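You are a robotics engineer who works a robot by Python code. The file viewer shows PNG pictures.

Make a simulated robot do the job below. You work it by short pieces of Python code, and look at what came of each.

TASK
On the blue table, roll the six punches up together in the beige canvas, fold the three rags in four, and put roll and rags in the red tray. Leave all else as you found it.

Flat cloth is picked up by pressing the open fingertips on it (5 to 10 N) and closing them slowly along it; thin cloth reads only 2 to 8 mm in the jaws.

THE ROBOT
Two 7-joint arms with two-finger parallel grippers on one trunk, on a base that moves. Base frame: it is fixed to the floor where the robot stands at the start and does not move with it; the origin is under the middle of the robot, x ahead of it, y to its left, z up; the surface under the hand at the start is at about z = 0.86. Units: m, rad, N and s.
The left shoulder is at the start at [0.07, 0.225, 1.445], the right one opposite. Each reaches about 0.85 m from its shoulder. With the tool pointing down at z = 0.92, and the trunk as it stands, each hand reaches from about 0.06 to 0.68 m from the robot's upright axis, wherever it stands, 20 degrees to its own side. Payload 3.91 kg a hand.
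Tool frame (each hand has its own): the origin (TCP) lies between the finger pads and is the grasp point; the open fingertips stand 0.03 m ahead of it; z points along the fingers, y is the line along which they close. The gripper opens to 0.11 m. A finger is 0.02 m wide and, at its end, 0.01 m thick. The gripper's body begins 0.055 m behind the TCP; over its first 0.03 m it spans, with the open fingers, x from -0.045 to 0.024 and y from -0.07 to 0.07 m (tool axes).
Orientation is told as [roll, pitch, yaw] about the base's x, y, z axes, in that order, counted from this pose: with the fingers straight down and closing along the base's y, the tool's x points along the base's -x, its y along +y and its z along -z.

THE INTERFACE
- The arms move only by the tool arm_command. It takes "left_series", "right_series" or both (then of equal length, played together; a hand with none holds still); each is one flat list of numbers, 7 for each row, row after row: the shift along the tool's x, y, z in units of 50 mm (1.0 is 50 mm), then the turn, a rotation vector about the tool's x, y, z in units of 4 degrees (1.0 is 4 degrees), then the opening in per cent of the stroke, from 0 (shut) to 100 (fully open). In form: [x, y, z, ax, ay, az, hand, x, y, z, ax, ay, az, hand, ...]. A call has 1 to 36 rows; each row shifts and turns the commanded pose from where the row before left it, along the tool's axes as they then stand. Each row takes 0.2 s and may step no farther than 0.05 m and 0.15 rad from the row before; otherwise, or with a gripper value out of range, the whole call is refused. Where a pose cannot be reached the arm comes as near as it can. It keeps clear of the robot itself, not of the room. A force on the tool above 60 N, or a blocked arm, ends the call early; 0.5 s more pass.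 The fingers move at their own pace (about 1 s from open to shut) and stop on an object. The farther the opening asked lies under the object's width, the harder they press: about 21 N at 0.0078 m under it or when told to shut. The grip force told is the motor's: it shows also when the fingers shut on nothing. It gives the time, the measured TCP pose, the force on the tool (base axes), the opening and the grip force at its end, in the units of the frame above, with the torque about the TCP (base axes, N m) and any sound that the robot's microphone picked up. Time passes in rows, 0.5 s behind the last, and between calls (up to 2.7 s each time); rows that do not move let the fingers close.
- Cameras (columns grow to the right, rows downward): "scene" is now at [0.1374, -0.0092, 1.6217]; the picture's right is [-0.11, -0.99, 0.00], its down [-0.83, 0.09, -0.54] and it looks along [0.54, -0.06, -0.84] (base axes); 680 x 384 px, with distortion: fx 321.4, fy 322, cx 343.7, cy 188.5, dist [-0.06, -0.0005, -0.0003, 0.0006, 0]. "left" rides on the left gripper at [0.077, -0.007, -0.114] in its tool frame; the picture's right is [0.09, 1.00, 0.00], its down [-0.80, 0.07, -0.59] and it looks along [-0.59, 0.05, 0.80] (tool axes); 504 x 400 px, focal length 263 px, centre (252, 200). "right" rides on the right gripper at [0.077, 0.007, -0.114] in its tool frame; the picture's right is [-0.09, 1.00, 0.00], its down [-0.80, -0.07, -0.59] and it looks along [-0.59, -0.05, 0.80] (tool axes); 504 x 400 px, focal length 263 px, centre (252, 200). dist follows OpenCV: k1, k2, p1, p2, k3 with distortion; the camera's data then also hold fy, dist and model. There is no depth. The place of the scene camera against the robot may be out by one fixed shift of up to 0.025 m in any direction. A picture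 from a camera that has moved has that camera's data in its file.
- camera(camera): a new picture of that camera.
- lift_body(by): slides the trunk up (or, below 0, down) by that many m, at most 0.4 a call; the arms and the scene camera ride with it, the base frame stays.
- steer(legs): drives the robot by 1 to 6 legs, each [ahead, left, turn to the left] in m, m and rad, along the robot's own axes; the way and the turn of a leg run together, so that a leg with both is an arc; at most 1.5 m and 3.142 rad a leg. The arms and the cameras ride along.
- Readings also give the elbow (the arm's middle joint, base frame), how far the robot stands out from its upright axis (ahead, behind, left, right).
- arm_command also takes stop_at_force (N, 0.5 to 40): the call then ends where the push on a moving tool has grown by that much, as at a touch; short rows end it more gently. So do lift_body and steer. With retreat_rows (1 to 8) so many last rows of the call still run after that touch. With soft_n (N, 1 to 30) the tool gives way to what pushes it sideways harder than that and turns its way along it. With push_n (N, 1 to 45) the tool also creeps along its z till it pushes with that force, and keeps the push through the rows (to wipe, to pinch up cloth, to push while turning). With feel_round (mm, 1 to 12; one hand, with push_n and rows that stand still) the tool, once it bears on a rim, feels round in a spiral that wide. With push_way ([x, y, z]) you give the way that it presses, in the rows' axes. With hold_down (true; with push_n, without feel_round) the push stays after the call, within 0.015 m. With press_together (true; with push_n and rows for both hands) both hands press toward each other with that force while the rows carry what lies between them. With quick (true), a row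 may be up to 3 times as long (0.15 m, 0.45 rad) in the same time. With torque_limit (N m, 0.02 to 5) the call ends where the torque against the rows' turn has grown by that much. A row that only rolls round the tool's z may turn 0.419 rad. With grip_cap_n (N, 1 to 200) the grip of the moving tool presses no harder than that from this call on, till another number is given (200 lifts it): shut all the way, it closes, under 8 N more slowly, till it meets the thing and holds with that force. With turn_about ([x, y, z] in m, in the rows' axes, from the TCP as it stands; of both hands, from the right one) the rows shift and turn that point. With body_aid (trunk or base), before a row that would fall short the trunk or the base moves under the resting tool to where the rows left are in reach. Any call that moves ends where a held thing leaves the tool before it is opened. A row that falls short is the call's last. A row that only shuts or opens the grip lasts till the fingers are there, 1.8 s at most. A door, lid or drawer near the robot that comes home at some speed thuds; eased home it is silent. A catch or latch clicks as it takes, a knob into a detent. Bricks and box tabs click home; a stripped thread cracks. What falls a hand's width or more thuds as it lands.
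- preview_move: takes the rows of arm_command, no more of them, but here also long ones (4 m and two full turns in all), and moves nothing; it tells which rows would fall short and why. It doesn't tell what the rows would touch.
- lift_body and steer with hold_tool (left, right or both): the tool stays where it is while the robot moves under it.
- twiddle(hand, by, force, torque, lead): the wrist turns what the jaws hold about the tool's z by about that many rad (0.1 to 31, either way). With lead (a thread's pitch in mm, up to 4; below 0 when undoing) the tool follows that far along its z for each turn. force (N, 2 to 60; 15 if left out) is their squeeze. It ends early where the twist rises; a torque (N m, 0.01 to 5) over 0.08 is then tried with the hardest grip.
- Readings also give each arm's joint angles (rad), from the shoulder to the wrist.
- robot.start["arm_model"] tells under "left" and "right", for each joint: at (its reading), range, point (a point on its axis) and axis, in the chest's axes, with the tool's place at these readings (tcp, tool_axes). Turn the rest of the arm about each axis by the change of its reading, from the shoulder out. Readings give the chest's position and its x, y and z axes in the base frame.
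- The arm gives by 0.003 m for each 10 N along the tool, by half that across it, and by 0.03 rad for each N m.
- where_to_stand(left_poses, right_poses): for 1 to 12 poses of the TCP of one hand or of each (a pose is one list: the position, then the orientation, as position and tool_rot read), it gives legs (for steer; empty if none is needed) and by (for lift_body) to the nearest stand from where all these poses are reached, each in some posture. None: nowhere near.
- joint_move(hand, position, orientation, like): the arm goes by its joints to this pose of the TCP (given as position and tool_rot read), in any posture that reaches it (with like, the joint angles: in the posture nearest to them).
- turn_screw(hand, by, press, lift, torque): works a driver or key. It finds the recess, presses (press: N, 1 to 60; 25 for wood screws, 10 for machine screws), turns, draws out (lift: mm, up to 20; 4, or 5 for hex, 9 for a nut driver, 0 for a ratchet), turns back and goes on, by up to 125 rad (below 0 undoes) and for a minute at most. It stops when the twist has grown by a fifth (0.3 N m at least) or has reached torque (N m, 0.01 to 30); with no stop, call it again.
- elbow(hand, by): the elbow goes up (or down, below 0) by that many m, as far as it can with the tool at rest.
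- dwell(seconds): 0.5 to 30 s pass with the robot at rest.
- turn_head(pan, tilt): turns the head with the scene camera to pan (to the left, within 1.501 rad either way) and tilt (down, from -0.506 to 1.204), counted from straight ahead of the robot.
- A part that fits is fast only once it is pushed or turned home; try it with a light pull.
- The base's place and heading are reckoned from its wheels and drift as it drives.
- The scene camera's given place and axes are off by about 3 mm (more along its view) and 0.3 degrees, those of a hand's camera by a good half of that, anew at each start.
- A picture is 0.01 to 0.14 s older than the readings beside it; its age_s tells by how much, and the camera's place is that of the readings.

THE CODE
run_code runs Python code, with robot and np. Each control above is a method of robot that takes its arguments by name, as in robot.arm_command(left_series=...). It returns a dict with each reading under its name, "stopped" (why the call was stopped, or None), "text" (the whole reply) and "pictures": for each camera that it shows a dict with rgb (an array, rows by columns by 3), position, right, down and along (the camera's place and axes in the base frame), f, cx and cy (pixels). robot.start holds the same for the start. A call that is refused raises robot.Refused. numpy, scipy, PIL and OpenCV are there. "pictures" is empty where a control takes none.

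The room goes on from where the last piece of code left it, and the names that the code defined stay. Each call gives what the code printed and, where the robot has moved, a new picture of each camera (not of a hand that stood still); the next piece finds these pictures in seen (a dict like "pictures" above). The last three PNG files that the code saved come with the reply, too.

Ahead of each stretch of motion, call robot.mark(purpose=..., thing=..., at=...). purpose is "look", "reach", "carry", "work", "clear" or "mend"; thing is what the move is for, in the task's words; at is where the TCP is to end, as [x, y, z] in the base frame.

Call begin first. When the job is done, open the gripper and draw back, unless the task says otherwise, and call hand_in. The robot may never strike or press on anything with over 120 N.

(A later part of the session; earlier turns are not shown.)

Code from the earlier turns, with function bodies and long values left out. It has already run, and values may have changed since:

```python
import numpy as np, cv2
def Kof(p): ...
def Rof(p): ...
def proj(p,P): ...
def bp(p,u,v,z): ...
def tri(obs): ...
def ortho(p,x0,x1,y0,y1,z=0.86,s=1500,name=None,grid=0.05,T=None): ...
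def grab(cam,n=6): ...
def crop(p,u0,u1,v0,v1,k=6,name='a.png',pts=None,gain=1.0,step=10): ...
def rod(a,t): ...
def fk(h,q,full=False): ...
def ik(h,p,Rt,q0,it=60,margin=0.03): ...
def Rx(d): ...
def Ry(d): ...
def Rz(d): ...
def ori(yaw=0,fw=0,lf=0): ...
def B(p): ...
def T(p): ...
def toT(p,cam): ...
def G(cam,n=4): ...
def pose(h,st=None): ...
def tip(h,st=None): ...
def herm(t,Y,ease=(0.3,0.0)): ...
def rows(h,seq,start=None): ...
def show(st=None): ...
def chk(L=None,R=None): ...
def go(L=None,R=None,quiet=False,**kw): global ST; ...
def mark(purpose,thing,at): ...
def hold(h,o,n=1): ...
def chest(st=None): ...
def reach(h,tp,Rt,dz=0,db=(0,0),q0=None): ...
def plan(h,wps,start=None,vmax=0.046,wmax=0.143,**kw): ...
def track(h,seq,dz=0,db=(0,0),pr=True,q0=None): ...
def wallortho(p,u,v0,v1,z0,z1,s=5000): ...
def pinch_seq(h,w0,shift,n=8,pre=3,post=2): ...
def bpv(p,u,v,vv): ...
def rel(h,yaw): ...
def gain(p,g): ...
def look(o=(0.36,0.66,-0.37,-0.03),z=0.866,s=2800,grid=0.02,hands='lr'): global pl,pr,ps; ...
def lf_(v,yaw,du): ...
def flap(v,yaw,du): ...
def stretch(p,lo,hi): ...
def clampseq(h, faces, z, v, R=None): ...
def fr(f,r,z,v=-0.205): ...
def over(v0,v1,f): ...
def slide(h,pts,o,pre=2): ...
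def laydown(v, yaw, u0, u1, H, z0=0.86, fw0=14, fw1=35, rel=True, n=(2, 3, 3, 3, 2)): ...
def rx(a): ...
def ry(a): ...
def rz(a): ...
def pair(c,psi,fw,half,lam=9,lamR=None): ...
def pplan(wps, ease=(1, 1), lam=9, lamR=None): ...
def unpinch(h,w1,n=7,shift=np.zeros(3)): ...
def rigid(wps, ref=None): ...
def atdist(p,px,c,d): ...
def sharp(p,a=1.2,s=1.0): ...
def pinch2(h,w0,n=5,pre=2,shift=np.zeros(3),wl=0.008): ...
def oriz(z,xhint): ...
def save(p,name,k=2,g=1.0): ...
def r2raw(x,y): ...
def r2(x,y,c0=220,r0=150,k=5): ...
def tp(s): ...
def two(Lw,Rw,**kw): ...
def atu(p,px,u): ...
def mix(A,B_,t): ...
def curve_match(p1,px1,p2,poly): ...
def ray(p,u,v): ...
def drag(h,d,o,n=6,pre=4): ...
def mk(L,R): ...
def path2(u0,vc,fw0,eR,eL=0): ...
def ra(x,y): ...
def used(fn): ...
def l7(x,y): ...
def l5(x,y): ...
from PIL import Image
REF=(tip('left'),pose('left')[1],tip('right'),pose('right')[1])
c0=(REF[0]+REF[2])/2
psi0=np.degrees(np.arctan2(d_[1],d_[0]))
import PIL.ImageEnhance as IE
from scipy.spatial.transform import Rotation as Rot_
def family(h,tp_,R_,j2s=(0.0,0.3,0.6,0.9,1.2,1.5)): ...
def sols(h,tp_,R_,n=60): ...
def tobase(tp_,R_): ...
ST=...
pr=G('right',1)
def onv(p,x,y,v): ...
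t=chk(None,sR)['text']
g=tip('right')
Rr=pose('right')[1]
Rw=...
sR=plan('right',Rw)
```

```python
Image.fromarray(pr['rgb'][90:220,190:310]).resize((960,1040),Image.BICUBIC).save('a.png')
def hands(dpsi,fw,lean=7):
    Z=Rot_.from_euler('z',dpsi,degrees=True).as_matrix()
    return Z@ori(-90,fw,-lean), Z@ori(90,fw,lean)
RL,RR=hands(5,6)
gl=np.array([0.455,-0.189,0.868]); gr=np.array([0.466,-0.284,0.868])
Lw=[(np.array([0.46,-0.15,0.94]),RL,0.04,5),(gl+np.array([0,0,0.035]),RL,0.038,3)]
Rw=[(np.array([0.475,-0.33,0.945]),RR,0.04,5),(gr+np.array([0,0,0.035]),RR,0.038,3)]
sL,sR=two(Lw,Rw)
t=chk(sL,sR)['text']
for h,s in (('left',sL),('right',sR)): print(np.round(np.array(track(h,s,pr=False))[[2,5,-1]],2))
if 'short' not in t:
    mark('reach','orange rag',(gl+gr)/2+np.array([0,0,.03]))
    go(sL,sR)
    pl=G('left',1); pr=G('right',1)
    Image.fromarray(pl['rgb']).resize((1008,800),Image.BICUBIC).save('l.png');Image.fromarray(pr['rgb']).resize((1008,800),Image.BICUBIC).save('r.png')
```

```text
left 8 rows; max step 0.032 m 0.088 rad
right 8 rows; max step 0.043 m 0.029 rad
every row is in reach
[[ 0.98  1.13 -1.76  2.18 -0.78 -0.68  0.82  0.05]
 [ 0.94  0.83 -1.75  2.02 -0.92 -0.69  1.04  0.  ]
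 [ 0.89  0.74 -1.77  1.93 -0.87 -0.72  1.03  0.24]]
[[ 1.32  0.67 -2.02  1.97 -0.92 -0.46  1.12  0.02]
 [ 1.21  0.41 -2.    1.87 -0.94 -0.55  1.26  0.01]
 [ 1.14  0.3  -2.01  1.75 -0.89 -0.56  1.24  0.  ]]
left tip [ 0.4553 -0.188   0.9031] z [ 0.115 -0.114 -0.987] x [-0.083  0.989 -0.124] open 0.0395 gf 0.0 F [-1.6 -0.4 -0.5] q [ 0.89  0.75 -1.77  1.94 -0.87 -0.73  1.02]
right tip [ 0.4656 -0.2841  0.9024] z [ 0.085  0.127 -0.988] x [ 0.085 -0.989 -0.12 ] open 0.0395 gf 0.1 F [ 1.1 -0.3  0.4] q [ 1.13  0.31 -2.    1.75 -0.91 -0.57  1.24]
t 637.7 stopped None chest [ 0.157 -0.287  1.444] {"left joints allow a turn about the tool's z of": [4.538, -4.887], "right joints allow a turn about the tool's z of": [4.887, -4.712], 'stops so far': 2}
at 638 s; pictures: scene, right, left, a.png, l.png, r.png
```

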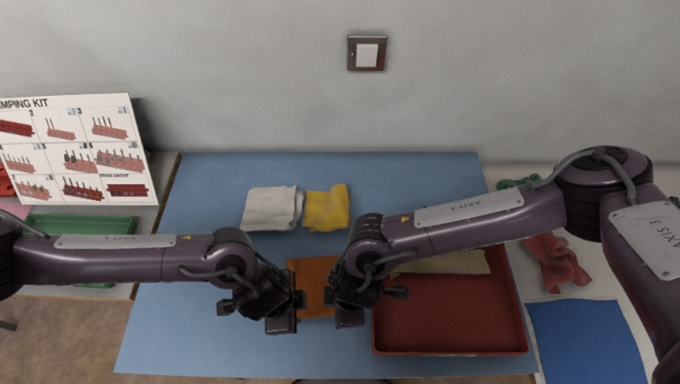

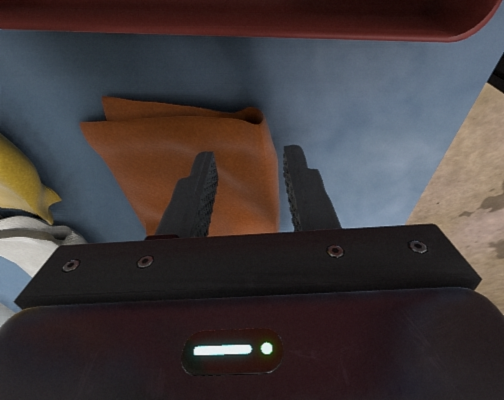

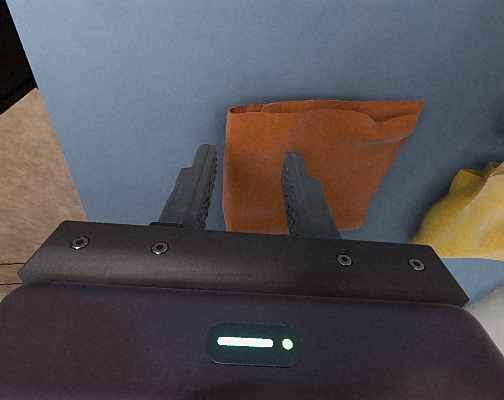

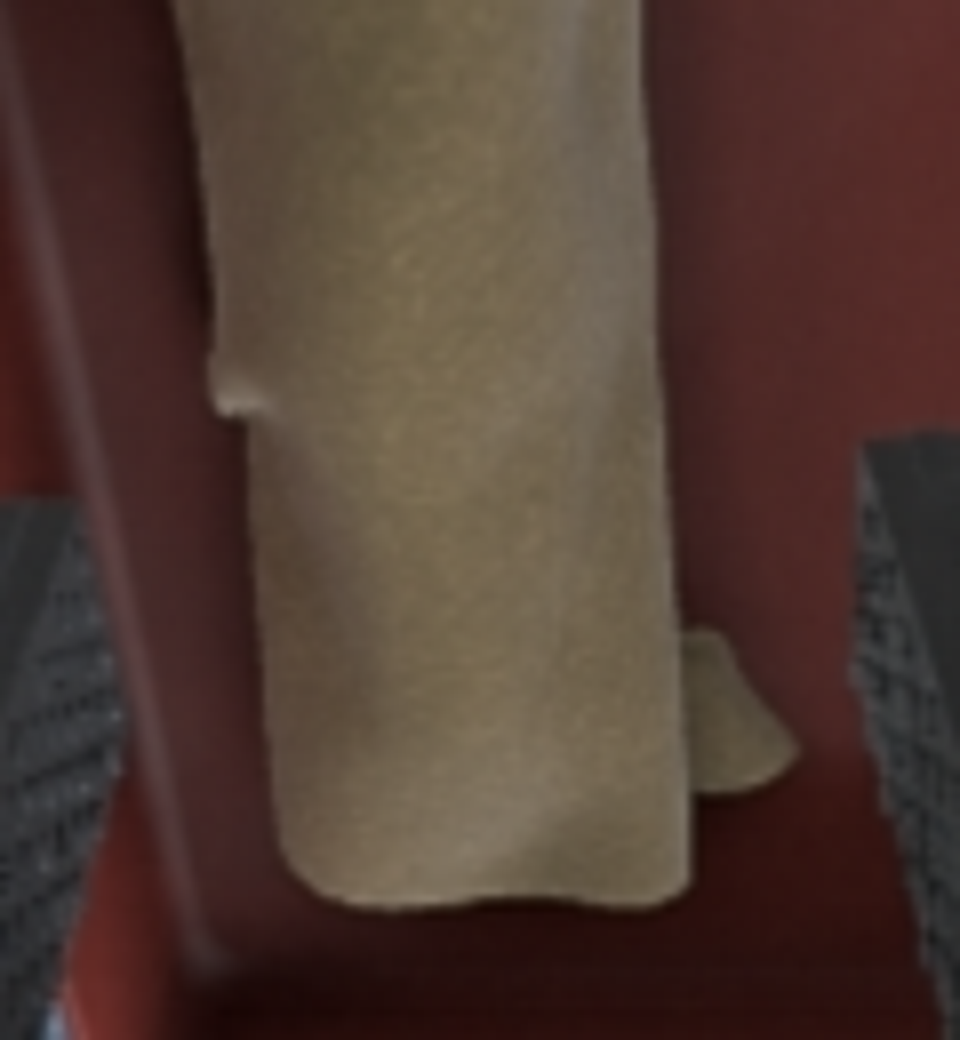

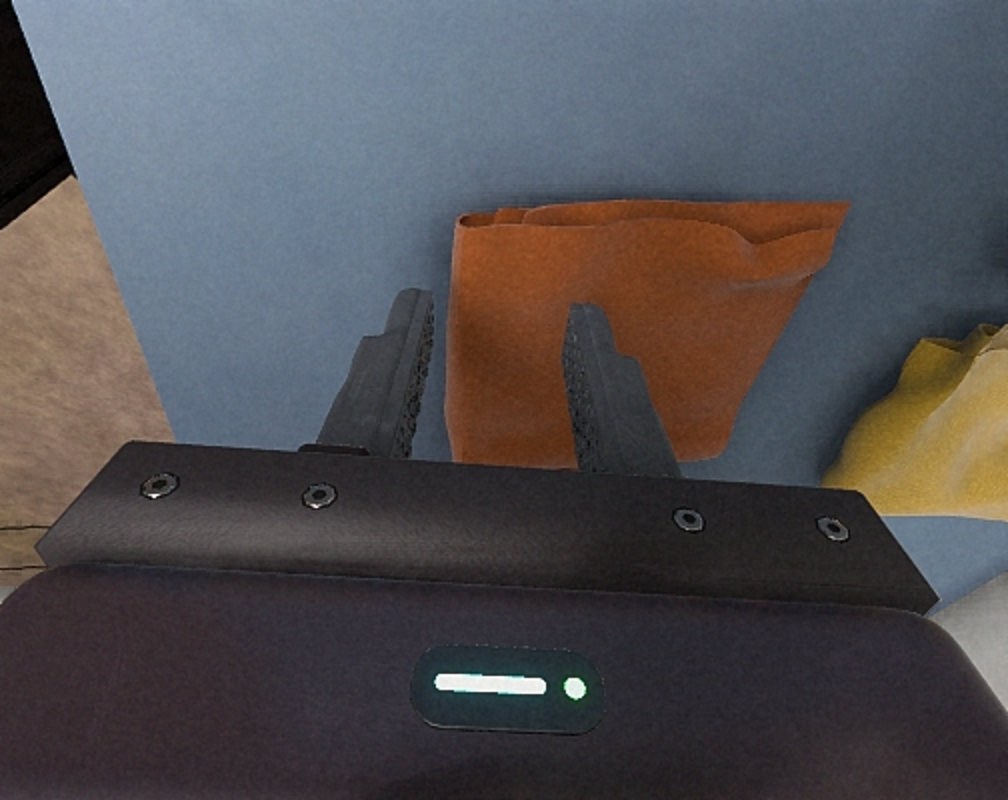

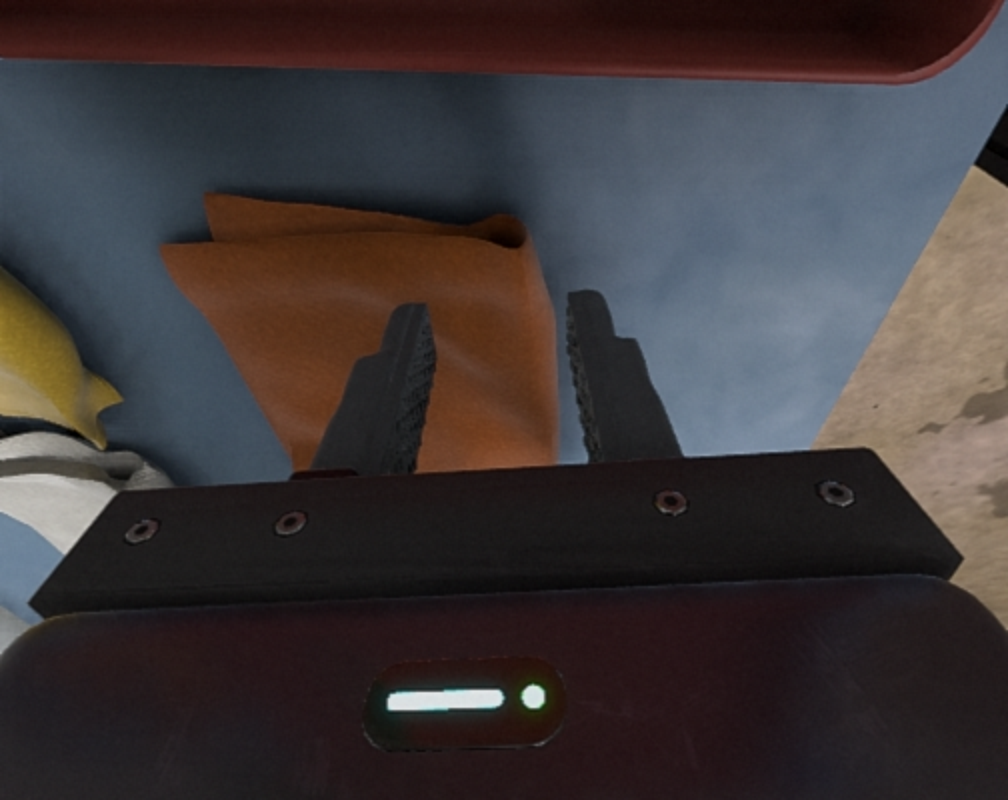

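```python
for p,pts in ((pl,[(456,222),(448,300),(445,380),(497,215),(850,203)]),(pr,[(527,235),(545,280),(556,330),(557,400),(205,194),(161,245)])):
    for x,y in pts: print((x,y),[np.round(bp(p,x/2,y/2,z),3) for z in (0.865,0.872)])
```

```text
(456, 222) [array([ 0.44 , -0.176,  0.865]), array([ 0.44 , -0.173,  0.872])]
(448, 300) [array([ 0.441, -0.207,  0.865]), array([ 0.441, -0.203,  0.872])]
(445, 380) [array([ 0.444, -0.248,  0.865]), array([ 0.444, -0.241,  0.872])]
(497, 215) [array([ 0.454, -0.171,  0.865]), array([ 0.453, -0.168,  0.872])]
(850, 203) [array([ 0.578, -0.149,  0.865]), array([ 0.572, -0.147,  0.872])]
(527, 235) [array([ 0.461, -0.294,  0.865]), array([ 0.461, -0.297,  0.872])]
(545, 280) [array([ 0.454, -0.277,  0.865]), array([ 0.454, -0.281,  0.872])]
(556, 330) [array([ 0.449, -0.254,  0.865]), array([ 0.449, -0.259,  0.872])]
(557, 400) [array([ 0.447, -0.216,  0.865]), array([ 0.447, -0.223,  0.872])]
(205, 194) [array([ 0.572, -0.306,  0.865]), array([ 0.568, -0.309,  0.872])]
(161, 245) [array([ 0.598, -0.286,  0.865]), array([ 0.592, -0.29 ,  0.872])]
at 638 s; pictures: none, as the robot has not moved
```

```python
gl=np.array([0.4535,-0.191,0.869]); gr=np.array([0.466,-0.281,0.869])
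sL,sR=two([(gl,RL,0.0395,2)],[(gr,RR,0.0395,2)])
go(sL,sR,quiet=True)
sh=np.array([0.012*np.cos(np.radians(5)),0.012*np.sin(np.radians(5)),0.0])
sL=pinch2('left',0.0395,n=7,pre=6,shift=sh,wl=0.014); sR=pinch2('right',0.0395,n=7,pre=6,shift=sh,wl=0.014)
print([(np.round(s[0][0],4),round(float(s[2]),4)) for s in sL])
go(sL,sR,push_n=10)
pl=G('left',1); pr=G('right',1)
Image.fromarray(pl['rgb'][60:260,130:380]).resize((1000,800),Image.BICUBIC).save('l.png');IE.Brightness(Image.fromarray(pr['rgb'][60:260,110:360]).resize((1000,800),Image.BICUBIC)).enhance(1.5).save('r.png')
```

```text
[(np.float64(0.4493), 0.0395), (np.float64(0.4493), 0.0395), (np.float64(0.4493), 0.0395), (np.float64(0.4493), 0.0395), (np.float64(0.4493), 0.0395), (np.float64(0.4493), 0.0395), (np.float64(0.4508), 0.0359), (np.float64(0.4523), 0.0322), (np.float64(0.4538), 0.0286), (np.float64(0.4553), 0.0249), (np.float64(0.4568), 0.0213), (np.float64(0.4582), 0.0176), (np.float64(0.4597), 0.014), (np.float64(0.4612), 0.0), (np.float64(0.4612), 0.0), (np.float64(0.4612), 0.0)]
left tip [ 0.4652 -0.1917  0.8645] z [ 0.113 -0.107 -0.988] x [-0.086  0.989 -0.117] open 0.0079 gf 9.1 F [-2.6 -2.   7.4] q [ 0.85  0.68 -1.79  1.79 -0.77 -0.7   0.92]
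right tip [ 0.4779 -0.2781  0.8634] z [ 0.1    0.135 -0.986] x [ 0.09  -0.988 -0.127] open 0.009 gf 7.0 F [-1.4  0.2  9.7] q [ 1.08  0.26 -2.05  1.6  -0.78 -0.54  1.13]
t 641.9 stopped None chest [ 0.155 -0.288  1.444] {'left_mean force': [-2.71, -2.67, 9.94], 'right_mean force': [-1.28, -0.3, 9.43], "left joints allow a turn about the tool's z of": [2.793, -2.618], "right joints allow a turn about the tool's z of": [2.618, -2.967], 'stops so far': 2}
at 642 s; pictures: scene, right, left, l.png, r.png
```

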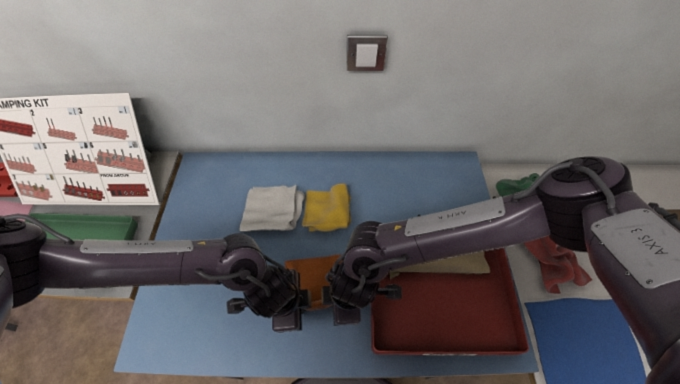

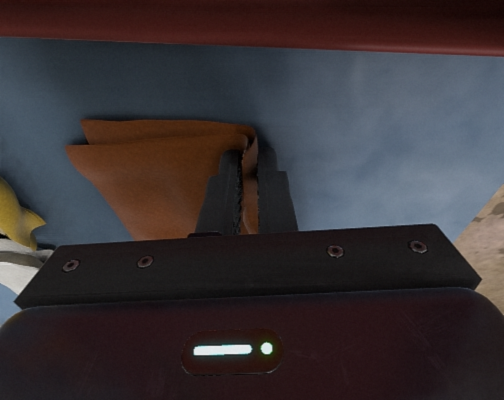

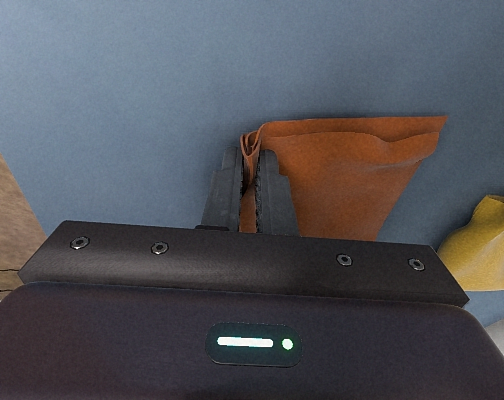

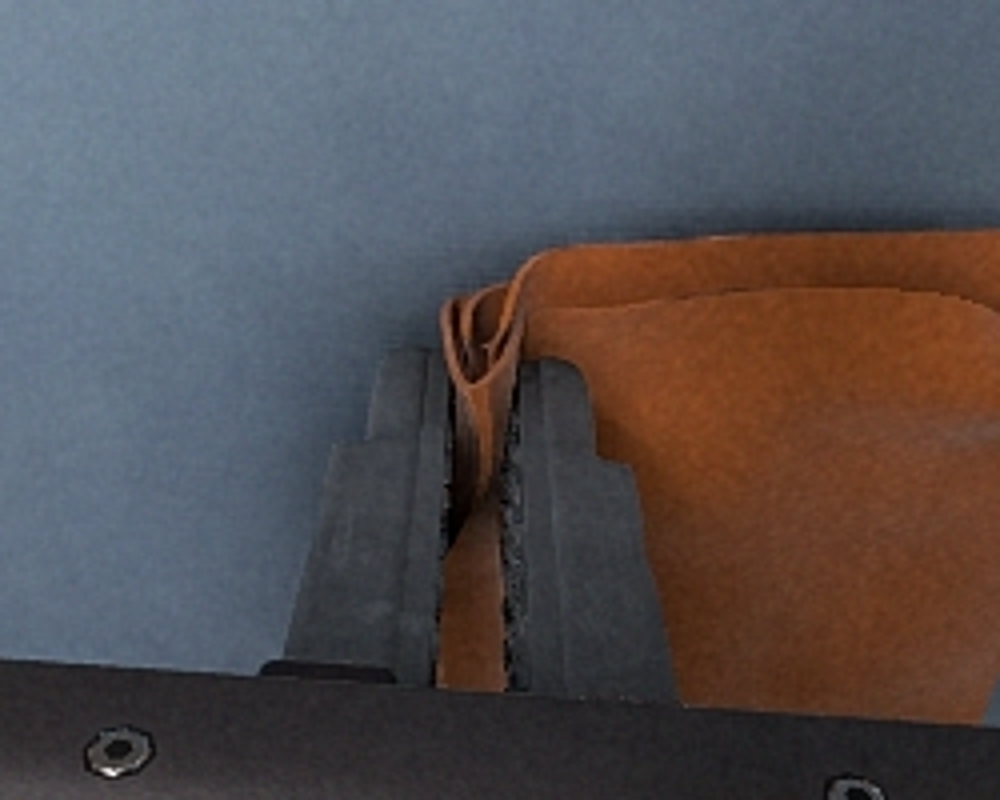

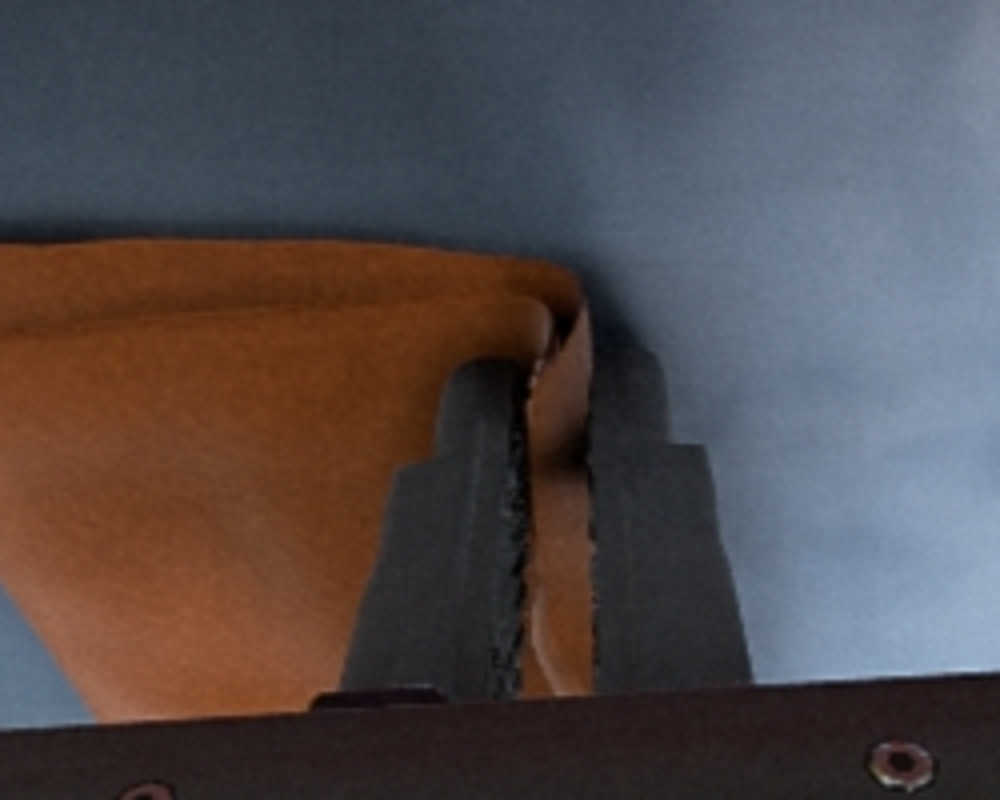

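```python
def firm():
    global ST
    ST=robot.dwell(seconds=0.5)
    need={h:ST[h+'_finger_force']<16 for h in ('left','right')}
    print({h:(ST[h+'_opening'],ST[h+'_finger_force']) for h in need})
    if any(need.values()):
        kw={h+'_series':([0,0,0,0,0,0,3.0]+[0,0,0,0,0,0,0]*2 if need[h] else [0]*21) for h in need}
        ST=robot.arm_command(**kw)
    show()
firm()
pl=G('left',1); pr=G('right',1)
Image.fromarray(pl['rgb'][100:220,180:330]).resize((1050,840),Image.BICUBIC).save('l.png');IE.Brightness(Image.fromarray(pr['rgb'][100:220,170:320]).resize((1050,840),Image.BICUBIC)).enhance(1.5).save('r.png')
```

```text
{'left': (0.0079, 8.6), 'right': (0.009, 6.7)}
left tip [ 0.4663 -0.1914  0.8658] z [ 0.109 -0.107 -0.988] x [-0.086  0.989 -0.117] open 0.0046 gf 21.6 F [ 0.  -1.9 -0.8] q [ 0.85  0.68 -1.78  1.8  -0.78 -0.7   0.92]
right tip [ 0.4792 -0.2768  0.8654] z [ 0.098  0.135 -0.986] x [ 0.09  -0.988 -0.127] open 0.0047 gf 21.0 F [1.1 0.7 4.9] q [ 1.09  0.26 -2.04  1.61 -0.79 -0.55  1.14]
t 644.8 stopped None chest [ 0.157 -0.287  1.444] {'left_mean force': [0.47, -1.58, -1.03], 'right_mean force': [0.65, 0.63, 4.27], "left joints allow a turn about the tool's z of": [2.793, -2.618], "right joints allow a turn about the tool's z of": [2.618, -2.793], 'stops so far': 2}
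at 645 s; pictures: scene, right, left, l.png, r.png
```

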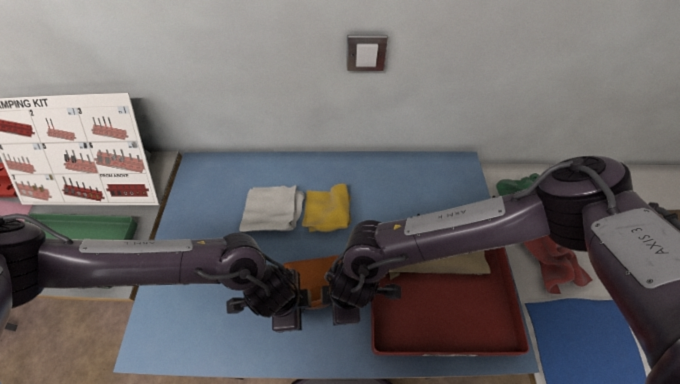

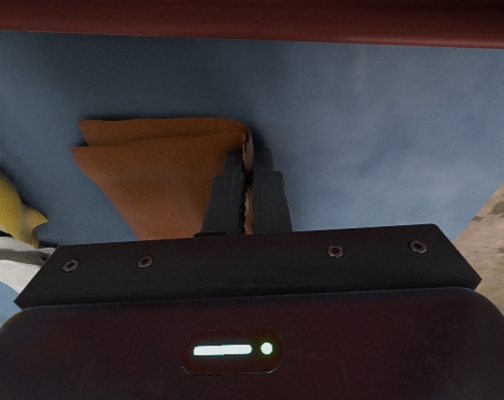

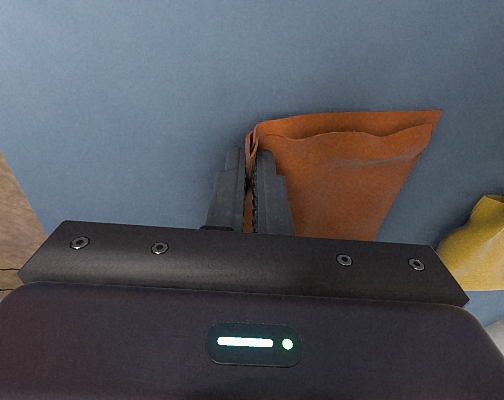

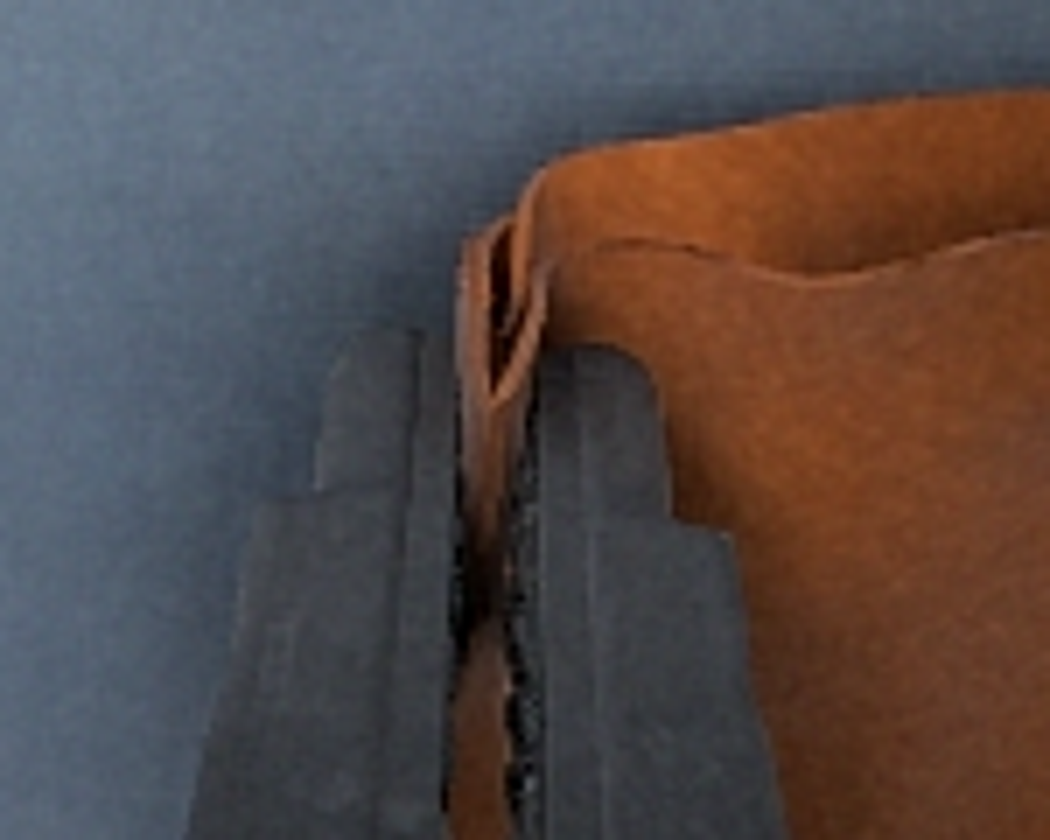

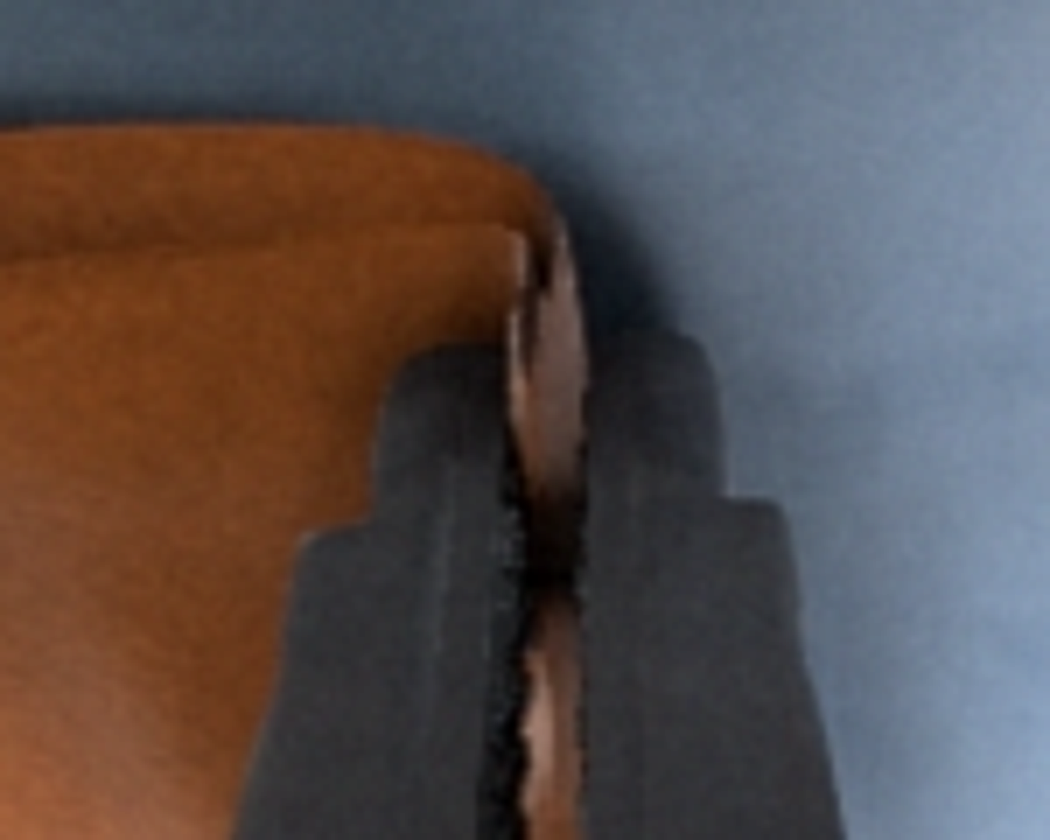

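```python
for p,pts in ((pl,[(443,110),(437,130)]),(pr,[(80,120),(72,148)])):
    for x,y in pts: print((x,y),[np.round(bp(p,x,y,z),3) for z in (0.863,0.872)])
Image.fromarray(pl['rgb'][85:245,220:470]).resize((1250,800),Image.BICUBIC).save('l.png');IE.Brightness(Image.fromarray(pr['rgb'][90:250,50:300]).resize((1250,800),Image.BICUBIC)).enhance(1.5).save('r.png')
```

```text
(443, 110) [array([ 0.571, -0.144,  0.863]), array([ 0.562, -0.141,  0.872])]
(437, 130) [array([ 0.576, -0.156,  0.863]), array([ 0.567, -0.153,  0.872])]
(80, 120) [array([ 0.583, -0.299,  0.863]), array([ 0.575, -0.303,  0.872])]
(72, 148) [array([ 0.598, -0.278,  0.863]), array([ 0.59 , -0.285,  0.872])]
at 645 s; pictures: l.png, r.png
```

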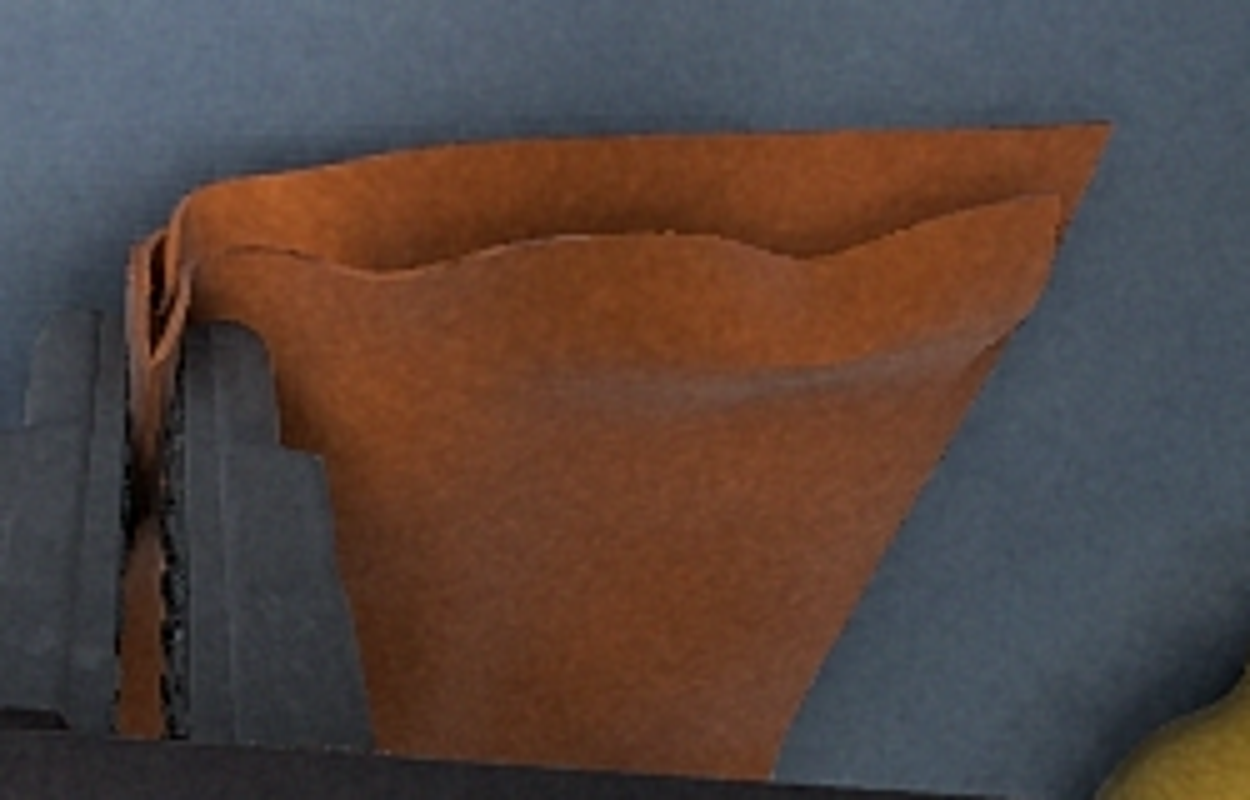

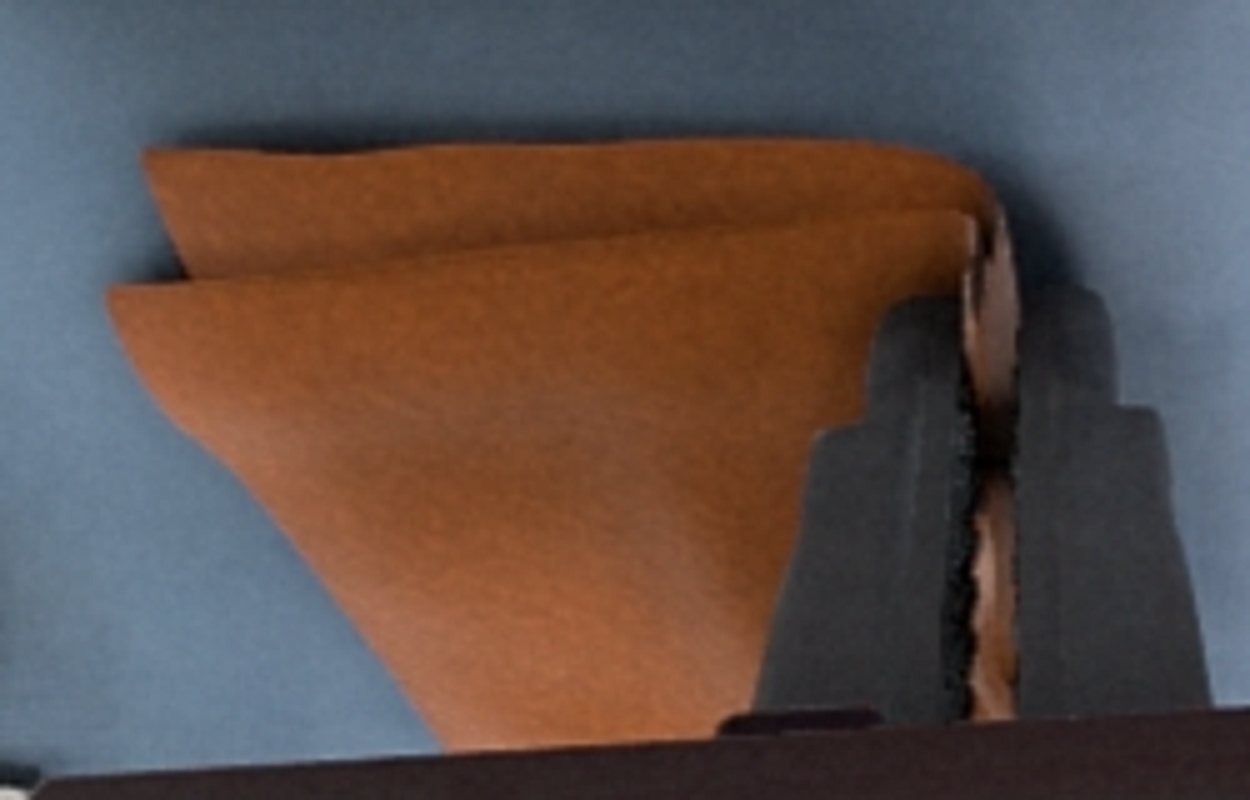

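```python
def grabref():
    global REF,c0,psi0
    REF=(tip('left'),pose('left')[1],tip('right'),pose('right')[1]); c0=(REF[0]+REF[2])/2
    d_=REF[0]-REF[2]; psi0=np.degrees(np.arctan2(d_[1],d_[0]))
    print(np.round(c0,4),round(psi0,1),round(np.linalg.norm(d_),4))
grabref()
DP=-6.0
W=[(c0+np.array([0.008,0,0.035]),0,3,0,0.0,3,0,0),(np.array([0.53,-0.24,0.985]),-3,12,0,0.0,4,0,0),(np.array([0.565,-0.29,1.04]),DP,17,0,0.0,3,0,0),(np.array([0.58,-0.54,1.04]),DP,19,0,0.0,8,0,0),(np.array([0.58,-0.59,1.035]),DP,19,0,0.0,3,0,0)]
P=[(0.58,1.005,19,2),(0.545,0.978,19,2),(0.505,0.957,19,2),(0.47,0.931,19,2),(0.443,0.905,19,2),(0.425,0.884,19,2)]
W2=[(np.array([u,-0.59,z]),DP,f,0,0.0,n,0,0) for u,z,f,n in P]
Lw,Rw=rigid(W+W2,REF)
print(np.round(Lw[-1][1][:,2],3),np.round(Lw[-1][0],3),np.round(Rw[-1][0],3))
sL,sR=two(Lw,Rw)
t=chk(sL,sR)['text']
for h,s in (('left',sL),('right',sR)): print(np.round(np.array(track(h,s,pr=False))[[6,14,20,26,-1]],2))
```

```text
[ 0.4728 -0.2341  0.8656] 98.6 0.0864
[ 0.413 -0.103 -0.905] [ 0.423 -0.547  0.884] [ 0.427 -0.633  0.884]
left 33 rows; max step 0.036 m 0.047 rad
right 33 rows; max step 0.036 m 0.047 rad
left hand would fall short: row 19, 20, 21, 25, 26, 27, 28, 29, 30, 31, 32, 33 (row 19: the arm would meet the robot's body; short by 0.019 m and 0.0 rad; no clear posture reaches the last pose from here; it does with the base 0.0 m ahead and -0.1 to the left; it does with the tool turned by [-0.454, -0.157, -0.227] rad about the base axes; with body_aid the robot looks for a place from which the rows are in reach)
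[[ 1.02  0.73 -1.65  2.05 -1.08 -0.82  1.12  0.01]
 [ 1.14 -0.02 -1.58  1.54 -1.39 -0.84  1.42  0.03]
 [ 0.65 -0.37 -1.17  1.11 -0.65 -1.4   0.27  0.27]
 [ 0.58 -0.33 -1.46  1.11 -0.5  -1.31  0.38  0.01]
 [ 0.5  -0.37 -1.74  1.   -0.34 -1.23  0.48  0.  ]]
[[ 1.29  0.37 -1.92  1.9  -1.   -0.69  1.35  0.01]
 [ 1.48  1.19 -2.04  2.19 -0.68 -0.57  0.74  0.02]
 [ 1.52  1.56 -2.07  2.06 -0.59 -0.28  0.31  0.13]
 [ 1.31  1.57 -2.26  2.05 -0.18 -0.34  0.12  0.01]
 [ 1.07  1.41 -2.46  1.94  0.29 -0.34  0.03  0.  ]]
at 645 s; pictures: scene
```

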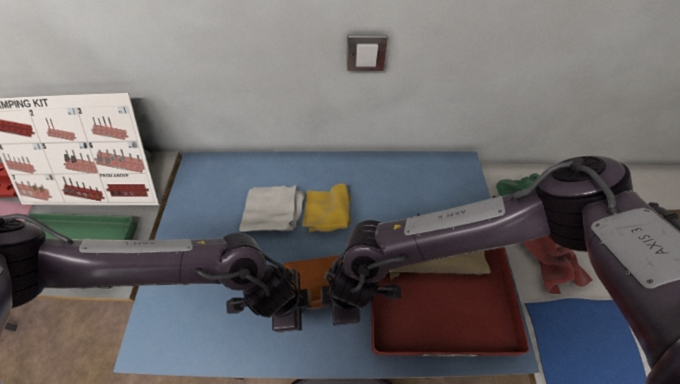

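```python
VT=-0.443
W=[(c0+np.array([0.008,0,0.035]),0,3,0,0.0,3,0,0),(np.array([0.53,-0.24,0.985]),-3,12,0,0.0,4,0,0),(np.array([0.562,-0.285,1.04]),DP,17,0,0.0,3,0,0),(np.array([0.578,-0.40,1.04]),DP,19,0,0.0,4,0,0),(np.array([0.58,VT,1.033]),DP,19,0,0.0,3,0,0)]
W2=[(np.array([u,VT,z]),DP,f,0,0.0,n,0,0) for u,z,f,n in P]
sL,sR=two(*rigid(W+W2,REF))
t=chk(sL,sR)['text']
for h,s in (('left',sL),('right',sR)): print(np.round(np.array(track(h,s,pr=False))[:,5].min(),2))
if 'short' not in t:
    sL,sR=two(*rigid(W,REF))
    mark('carry','orange rag',(0.425,VT,0.91))
    go(sL,sR)
    look(o=(0.32,0.85,-0.72,0.0),z=0.87,s=1500,hands='lr')
```

```text
left 29 rows; max step 0.033 m 0.047 rad
right 29 rows; max step 0.033 m 0.047 rad
every row is in reach
-1.1
-0.78
left tip [ 0.5773 -0.399   1.0293] z [ 0.415 -0.102 -0.904] x [ 0.047  0.995 -0.091] open 0.0044 gf 21.1 F [ 0.6 -3.4 -1.3] q [ 1.25 -0.   -1.73  1.59 -1.29 -0.75  1.5 ]
right tip [ 0.5819 -0.4888  1.0283] z [ 0.426  0.136 -0.894] x [ 0.031 -0.99  -0.136] open 0.0042 gf 20.4 F [0.5 0.  1. ] q [ 1.44  1.16 -2.03  2.18 -0.65 -0.61  0.73]
t 649.4 stopped None chest [ 0.158 -0.291  1.444] {"left joints allow a turn about the tool's z of": [2.793, -2.793], "right joints allow a turn about the tool's z of": [2.269, -2.967], 'stops so far': 2}
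at 650 s; pictures: scene, right, left, o.png, l.png, r.png
```

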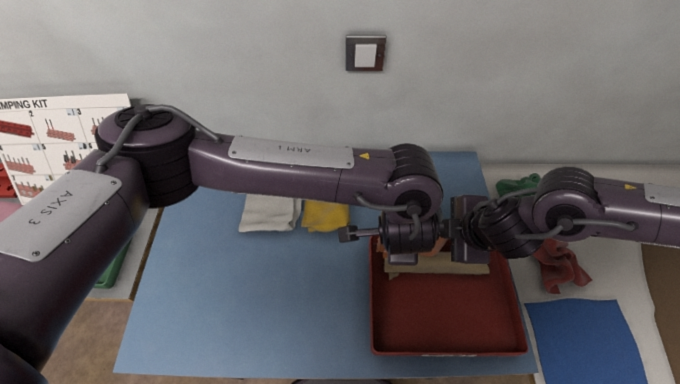

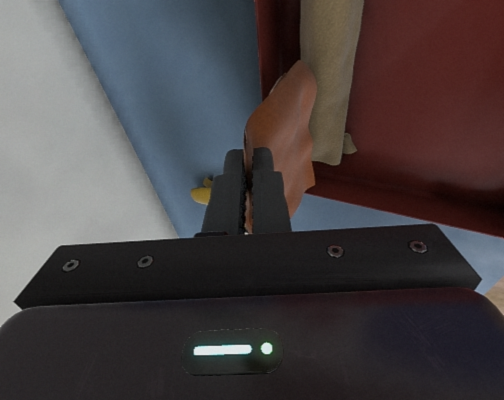

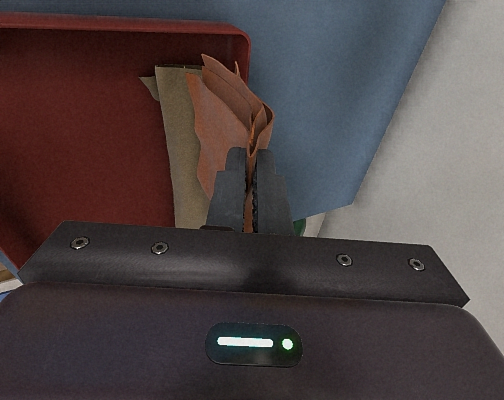

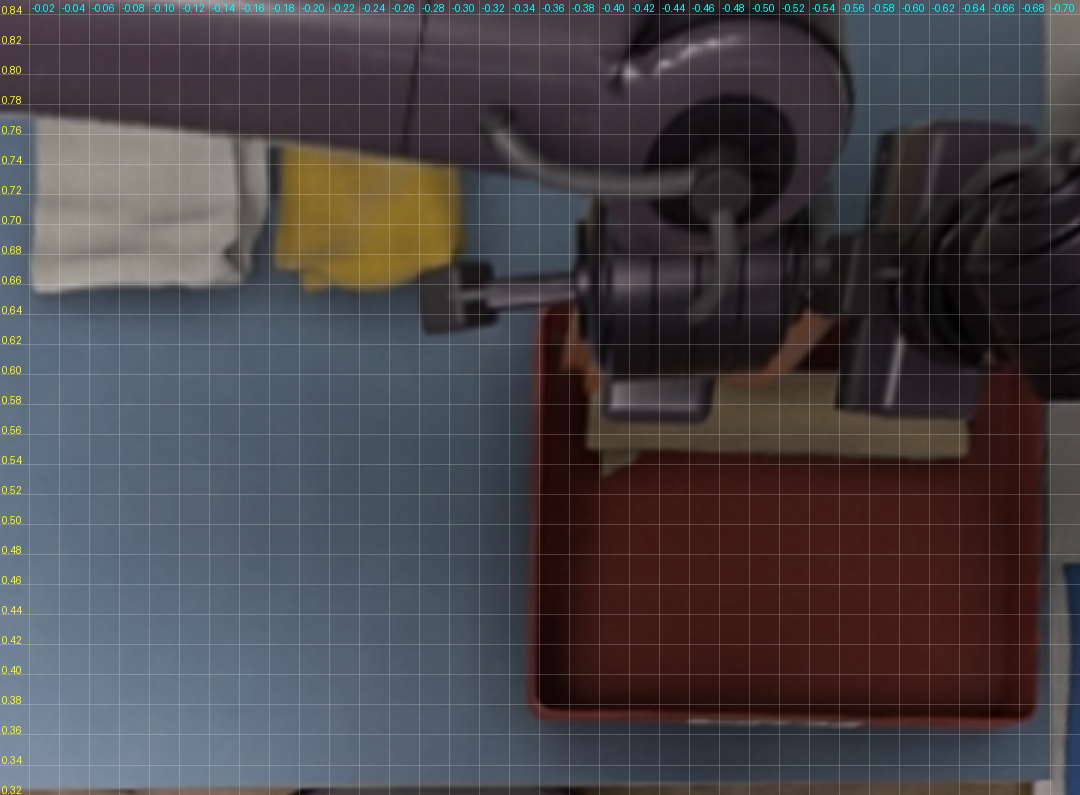

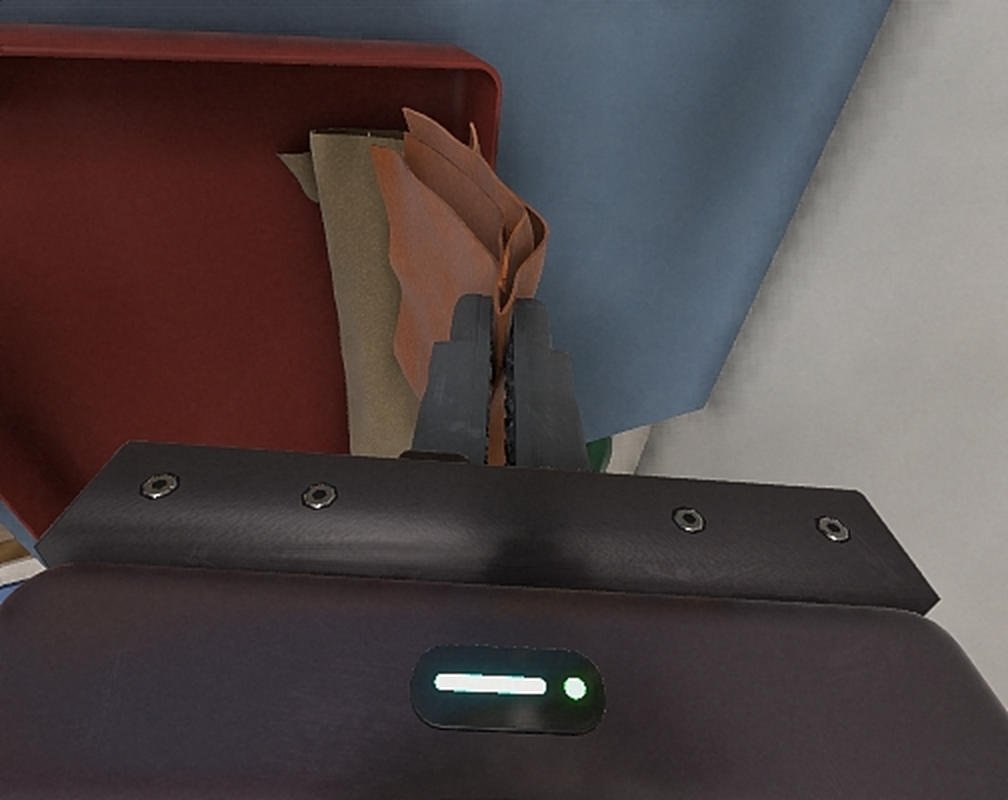

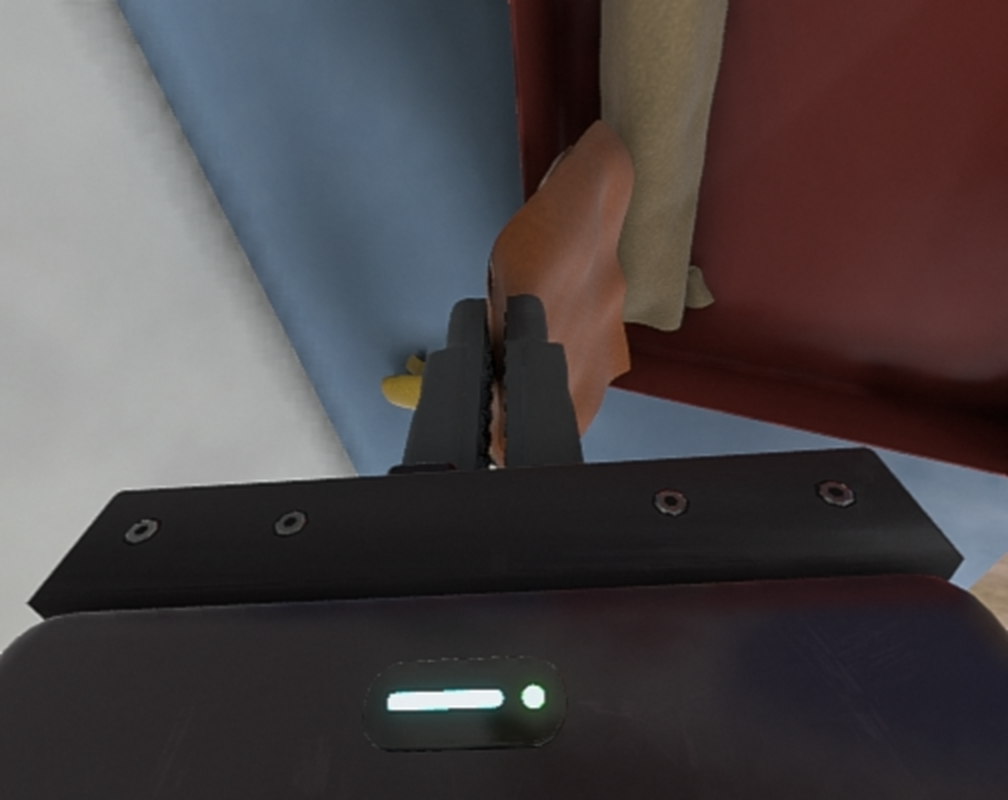

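```python
print(tri([(pl,186,73),(pr,315,186)]))
for x,y in [(203,54),(237,61),(202,70)]: print([np.round(bp(pl,x,y,z),3) for z in (0.90,0.915)])
for x,y in [(300,60),(284,75)]: print([np.round(bp(pr,x,y,z),3) for z in (0.90,0.915)])
print('tray corner',np.round(bp(pl,249,40,0.90),3),np.round(bp(pl,100,31,0.90),3),np.round(bp(pl,0,28,0.90),3), 'roll',np.round(bp(pl,156,66,0.88),3),np.round(bp(pl,175,220,0.88),3))
```

```text
(array([ 0.5658, -0.3808,  0.9209]), [array([ 1., -0.]), array([0.8, 0.1])])
[array([ 0.586, -0.372,  0.9  ]), array([ 0.582, -0.368,  0.915])]
[array([ 0.618, -0.379,  0.9  ]), array([ 0.612, -0.375,  0.915])]
[array([ 0.584, -0.385,  0.9  ]), array([ 0.58 , -0.381,  0.915])]
[array([ 0.592, -0.506,  0.9  ]), array([ 0.587, -0.511,  0.915])]
[array([ 0.607, -0.492,  0.9  ]), array([ 0.602, -0.498,  0.915])]
tray corner [ 0.629 -0.362  0.9  ] [ 0.509 -0.356  0.9  ] [ 0.451 -0.354  0.9  ] roll [ 0.547 -0.386  0.88 ] [ 0.542 -0.589  0.88 ]
at 650 s; pictures: none, as the robot has not moved
```

```python
VT=-0.449
P=[(0.578,1.002,19,2),(0.545,0.977,19,2),(0.505,0.956,19,2),(0.469,0.931,19,2),(0.441,0.904,19,2),(0.423,0.883,19,2)]
W2=[(np.array([u,VT,z]),DP,f,0,0.0,n,0,0) for u,z,f,n in P]
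sL,sR=two(*rigid(W2,REF))
t=chk(sL,sR)['text']
if 'short' not in t:
    go(sL,sR)
    look(o=(0.32,0.70,-0.72,-0.30),z=0.87,s=2400,hands='lr')
```

```text
left 12 rows; max step 0.024 m 0.004 rad
right 12 rows; max step 0.024 m 0.002 rad
every row is in reach
left tip [ 0.4215 -0.4054  0.8827] z [ 0.419 -0.105 -0.902] x [ 0.054  0.994 -0.091] open 0.0044 gf 20.9 F [ 1.  -1.6 -1.7] q [ 0.93 -0.17 -2.1   1.48 -0.99 -1.04  1.56]
right tip [ 0.4253 -0.492   0.8832] z [ 0.424  0.144 -0.894] x [ 0.031 -0.989 -0.144] open 0.0042 gf 21.7 F [ 0.7 -0.5  0.6] q [ 0.75  1.12 -2.16  2.05  0.36 -0.74  0.  ]
t 653.7 stopped None chest [ 0.156 -0.291  1.444] {"left joints allow a turn about the tool's z of": [0.524, -2.618], "right joints allow a turn about the tool's z of": [2.618, -2.793], 'stops so far': 2}
at 654 s; pictures: scene, right, left, o.png, l.png, r.png
```

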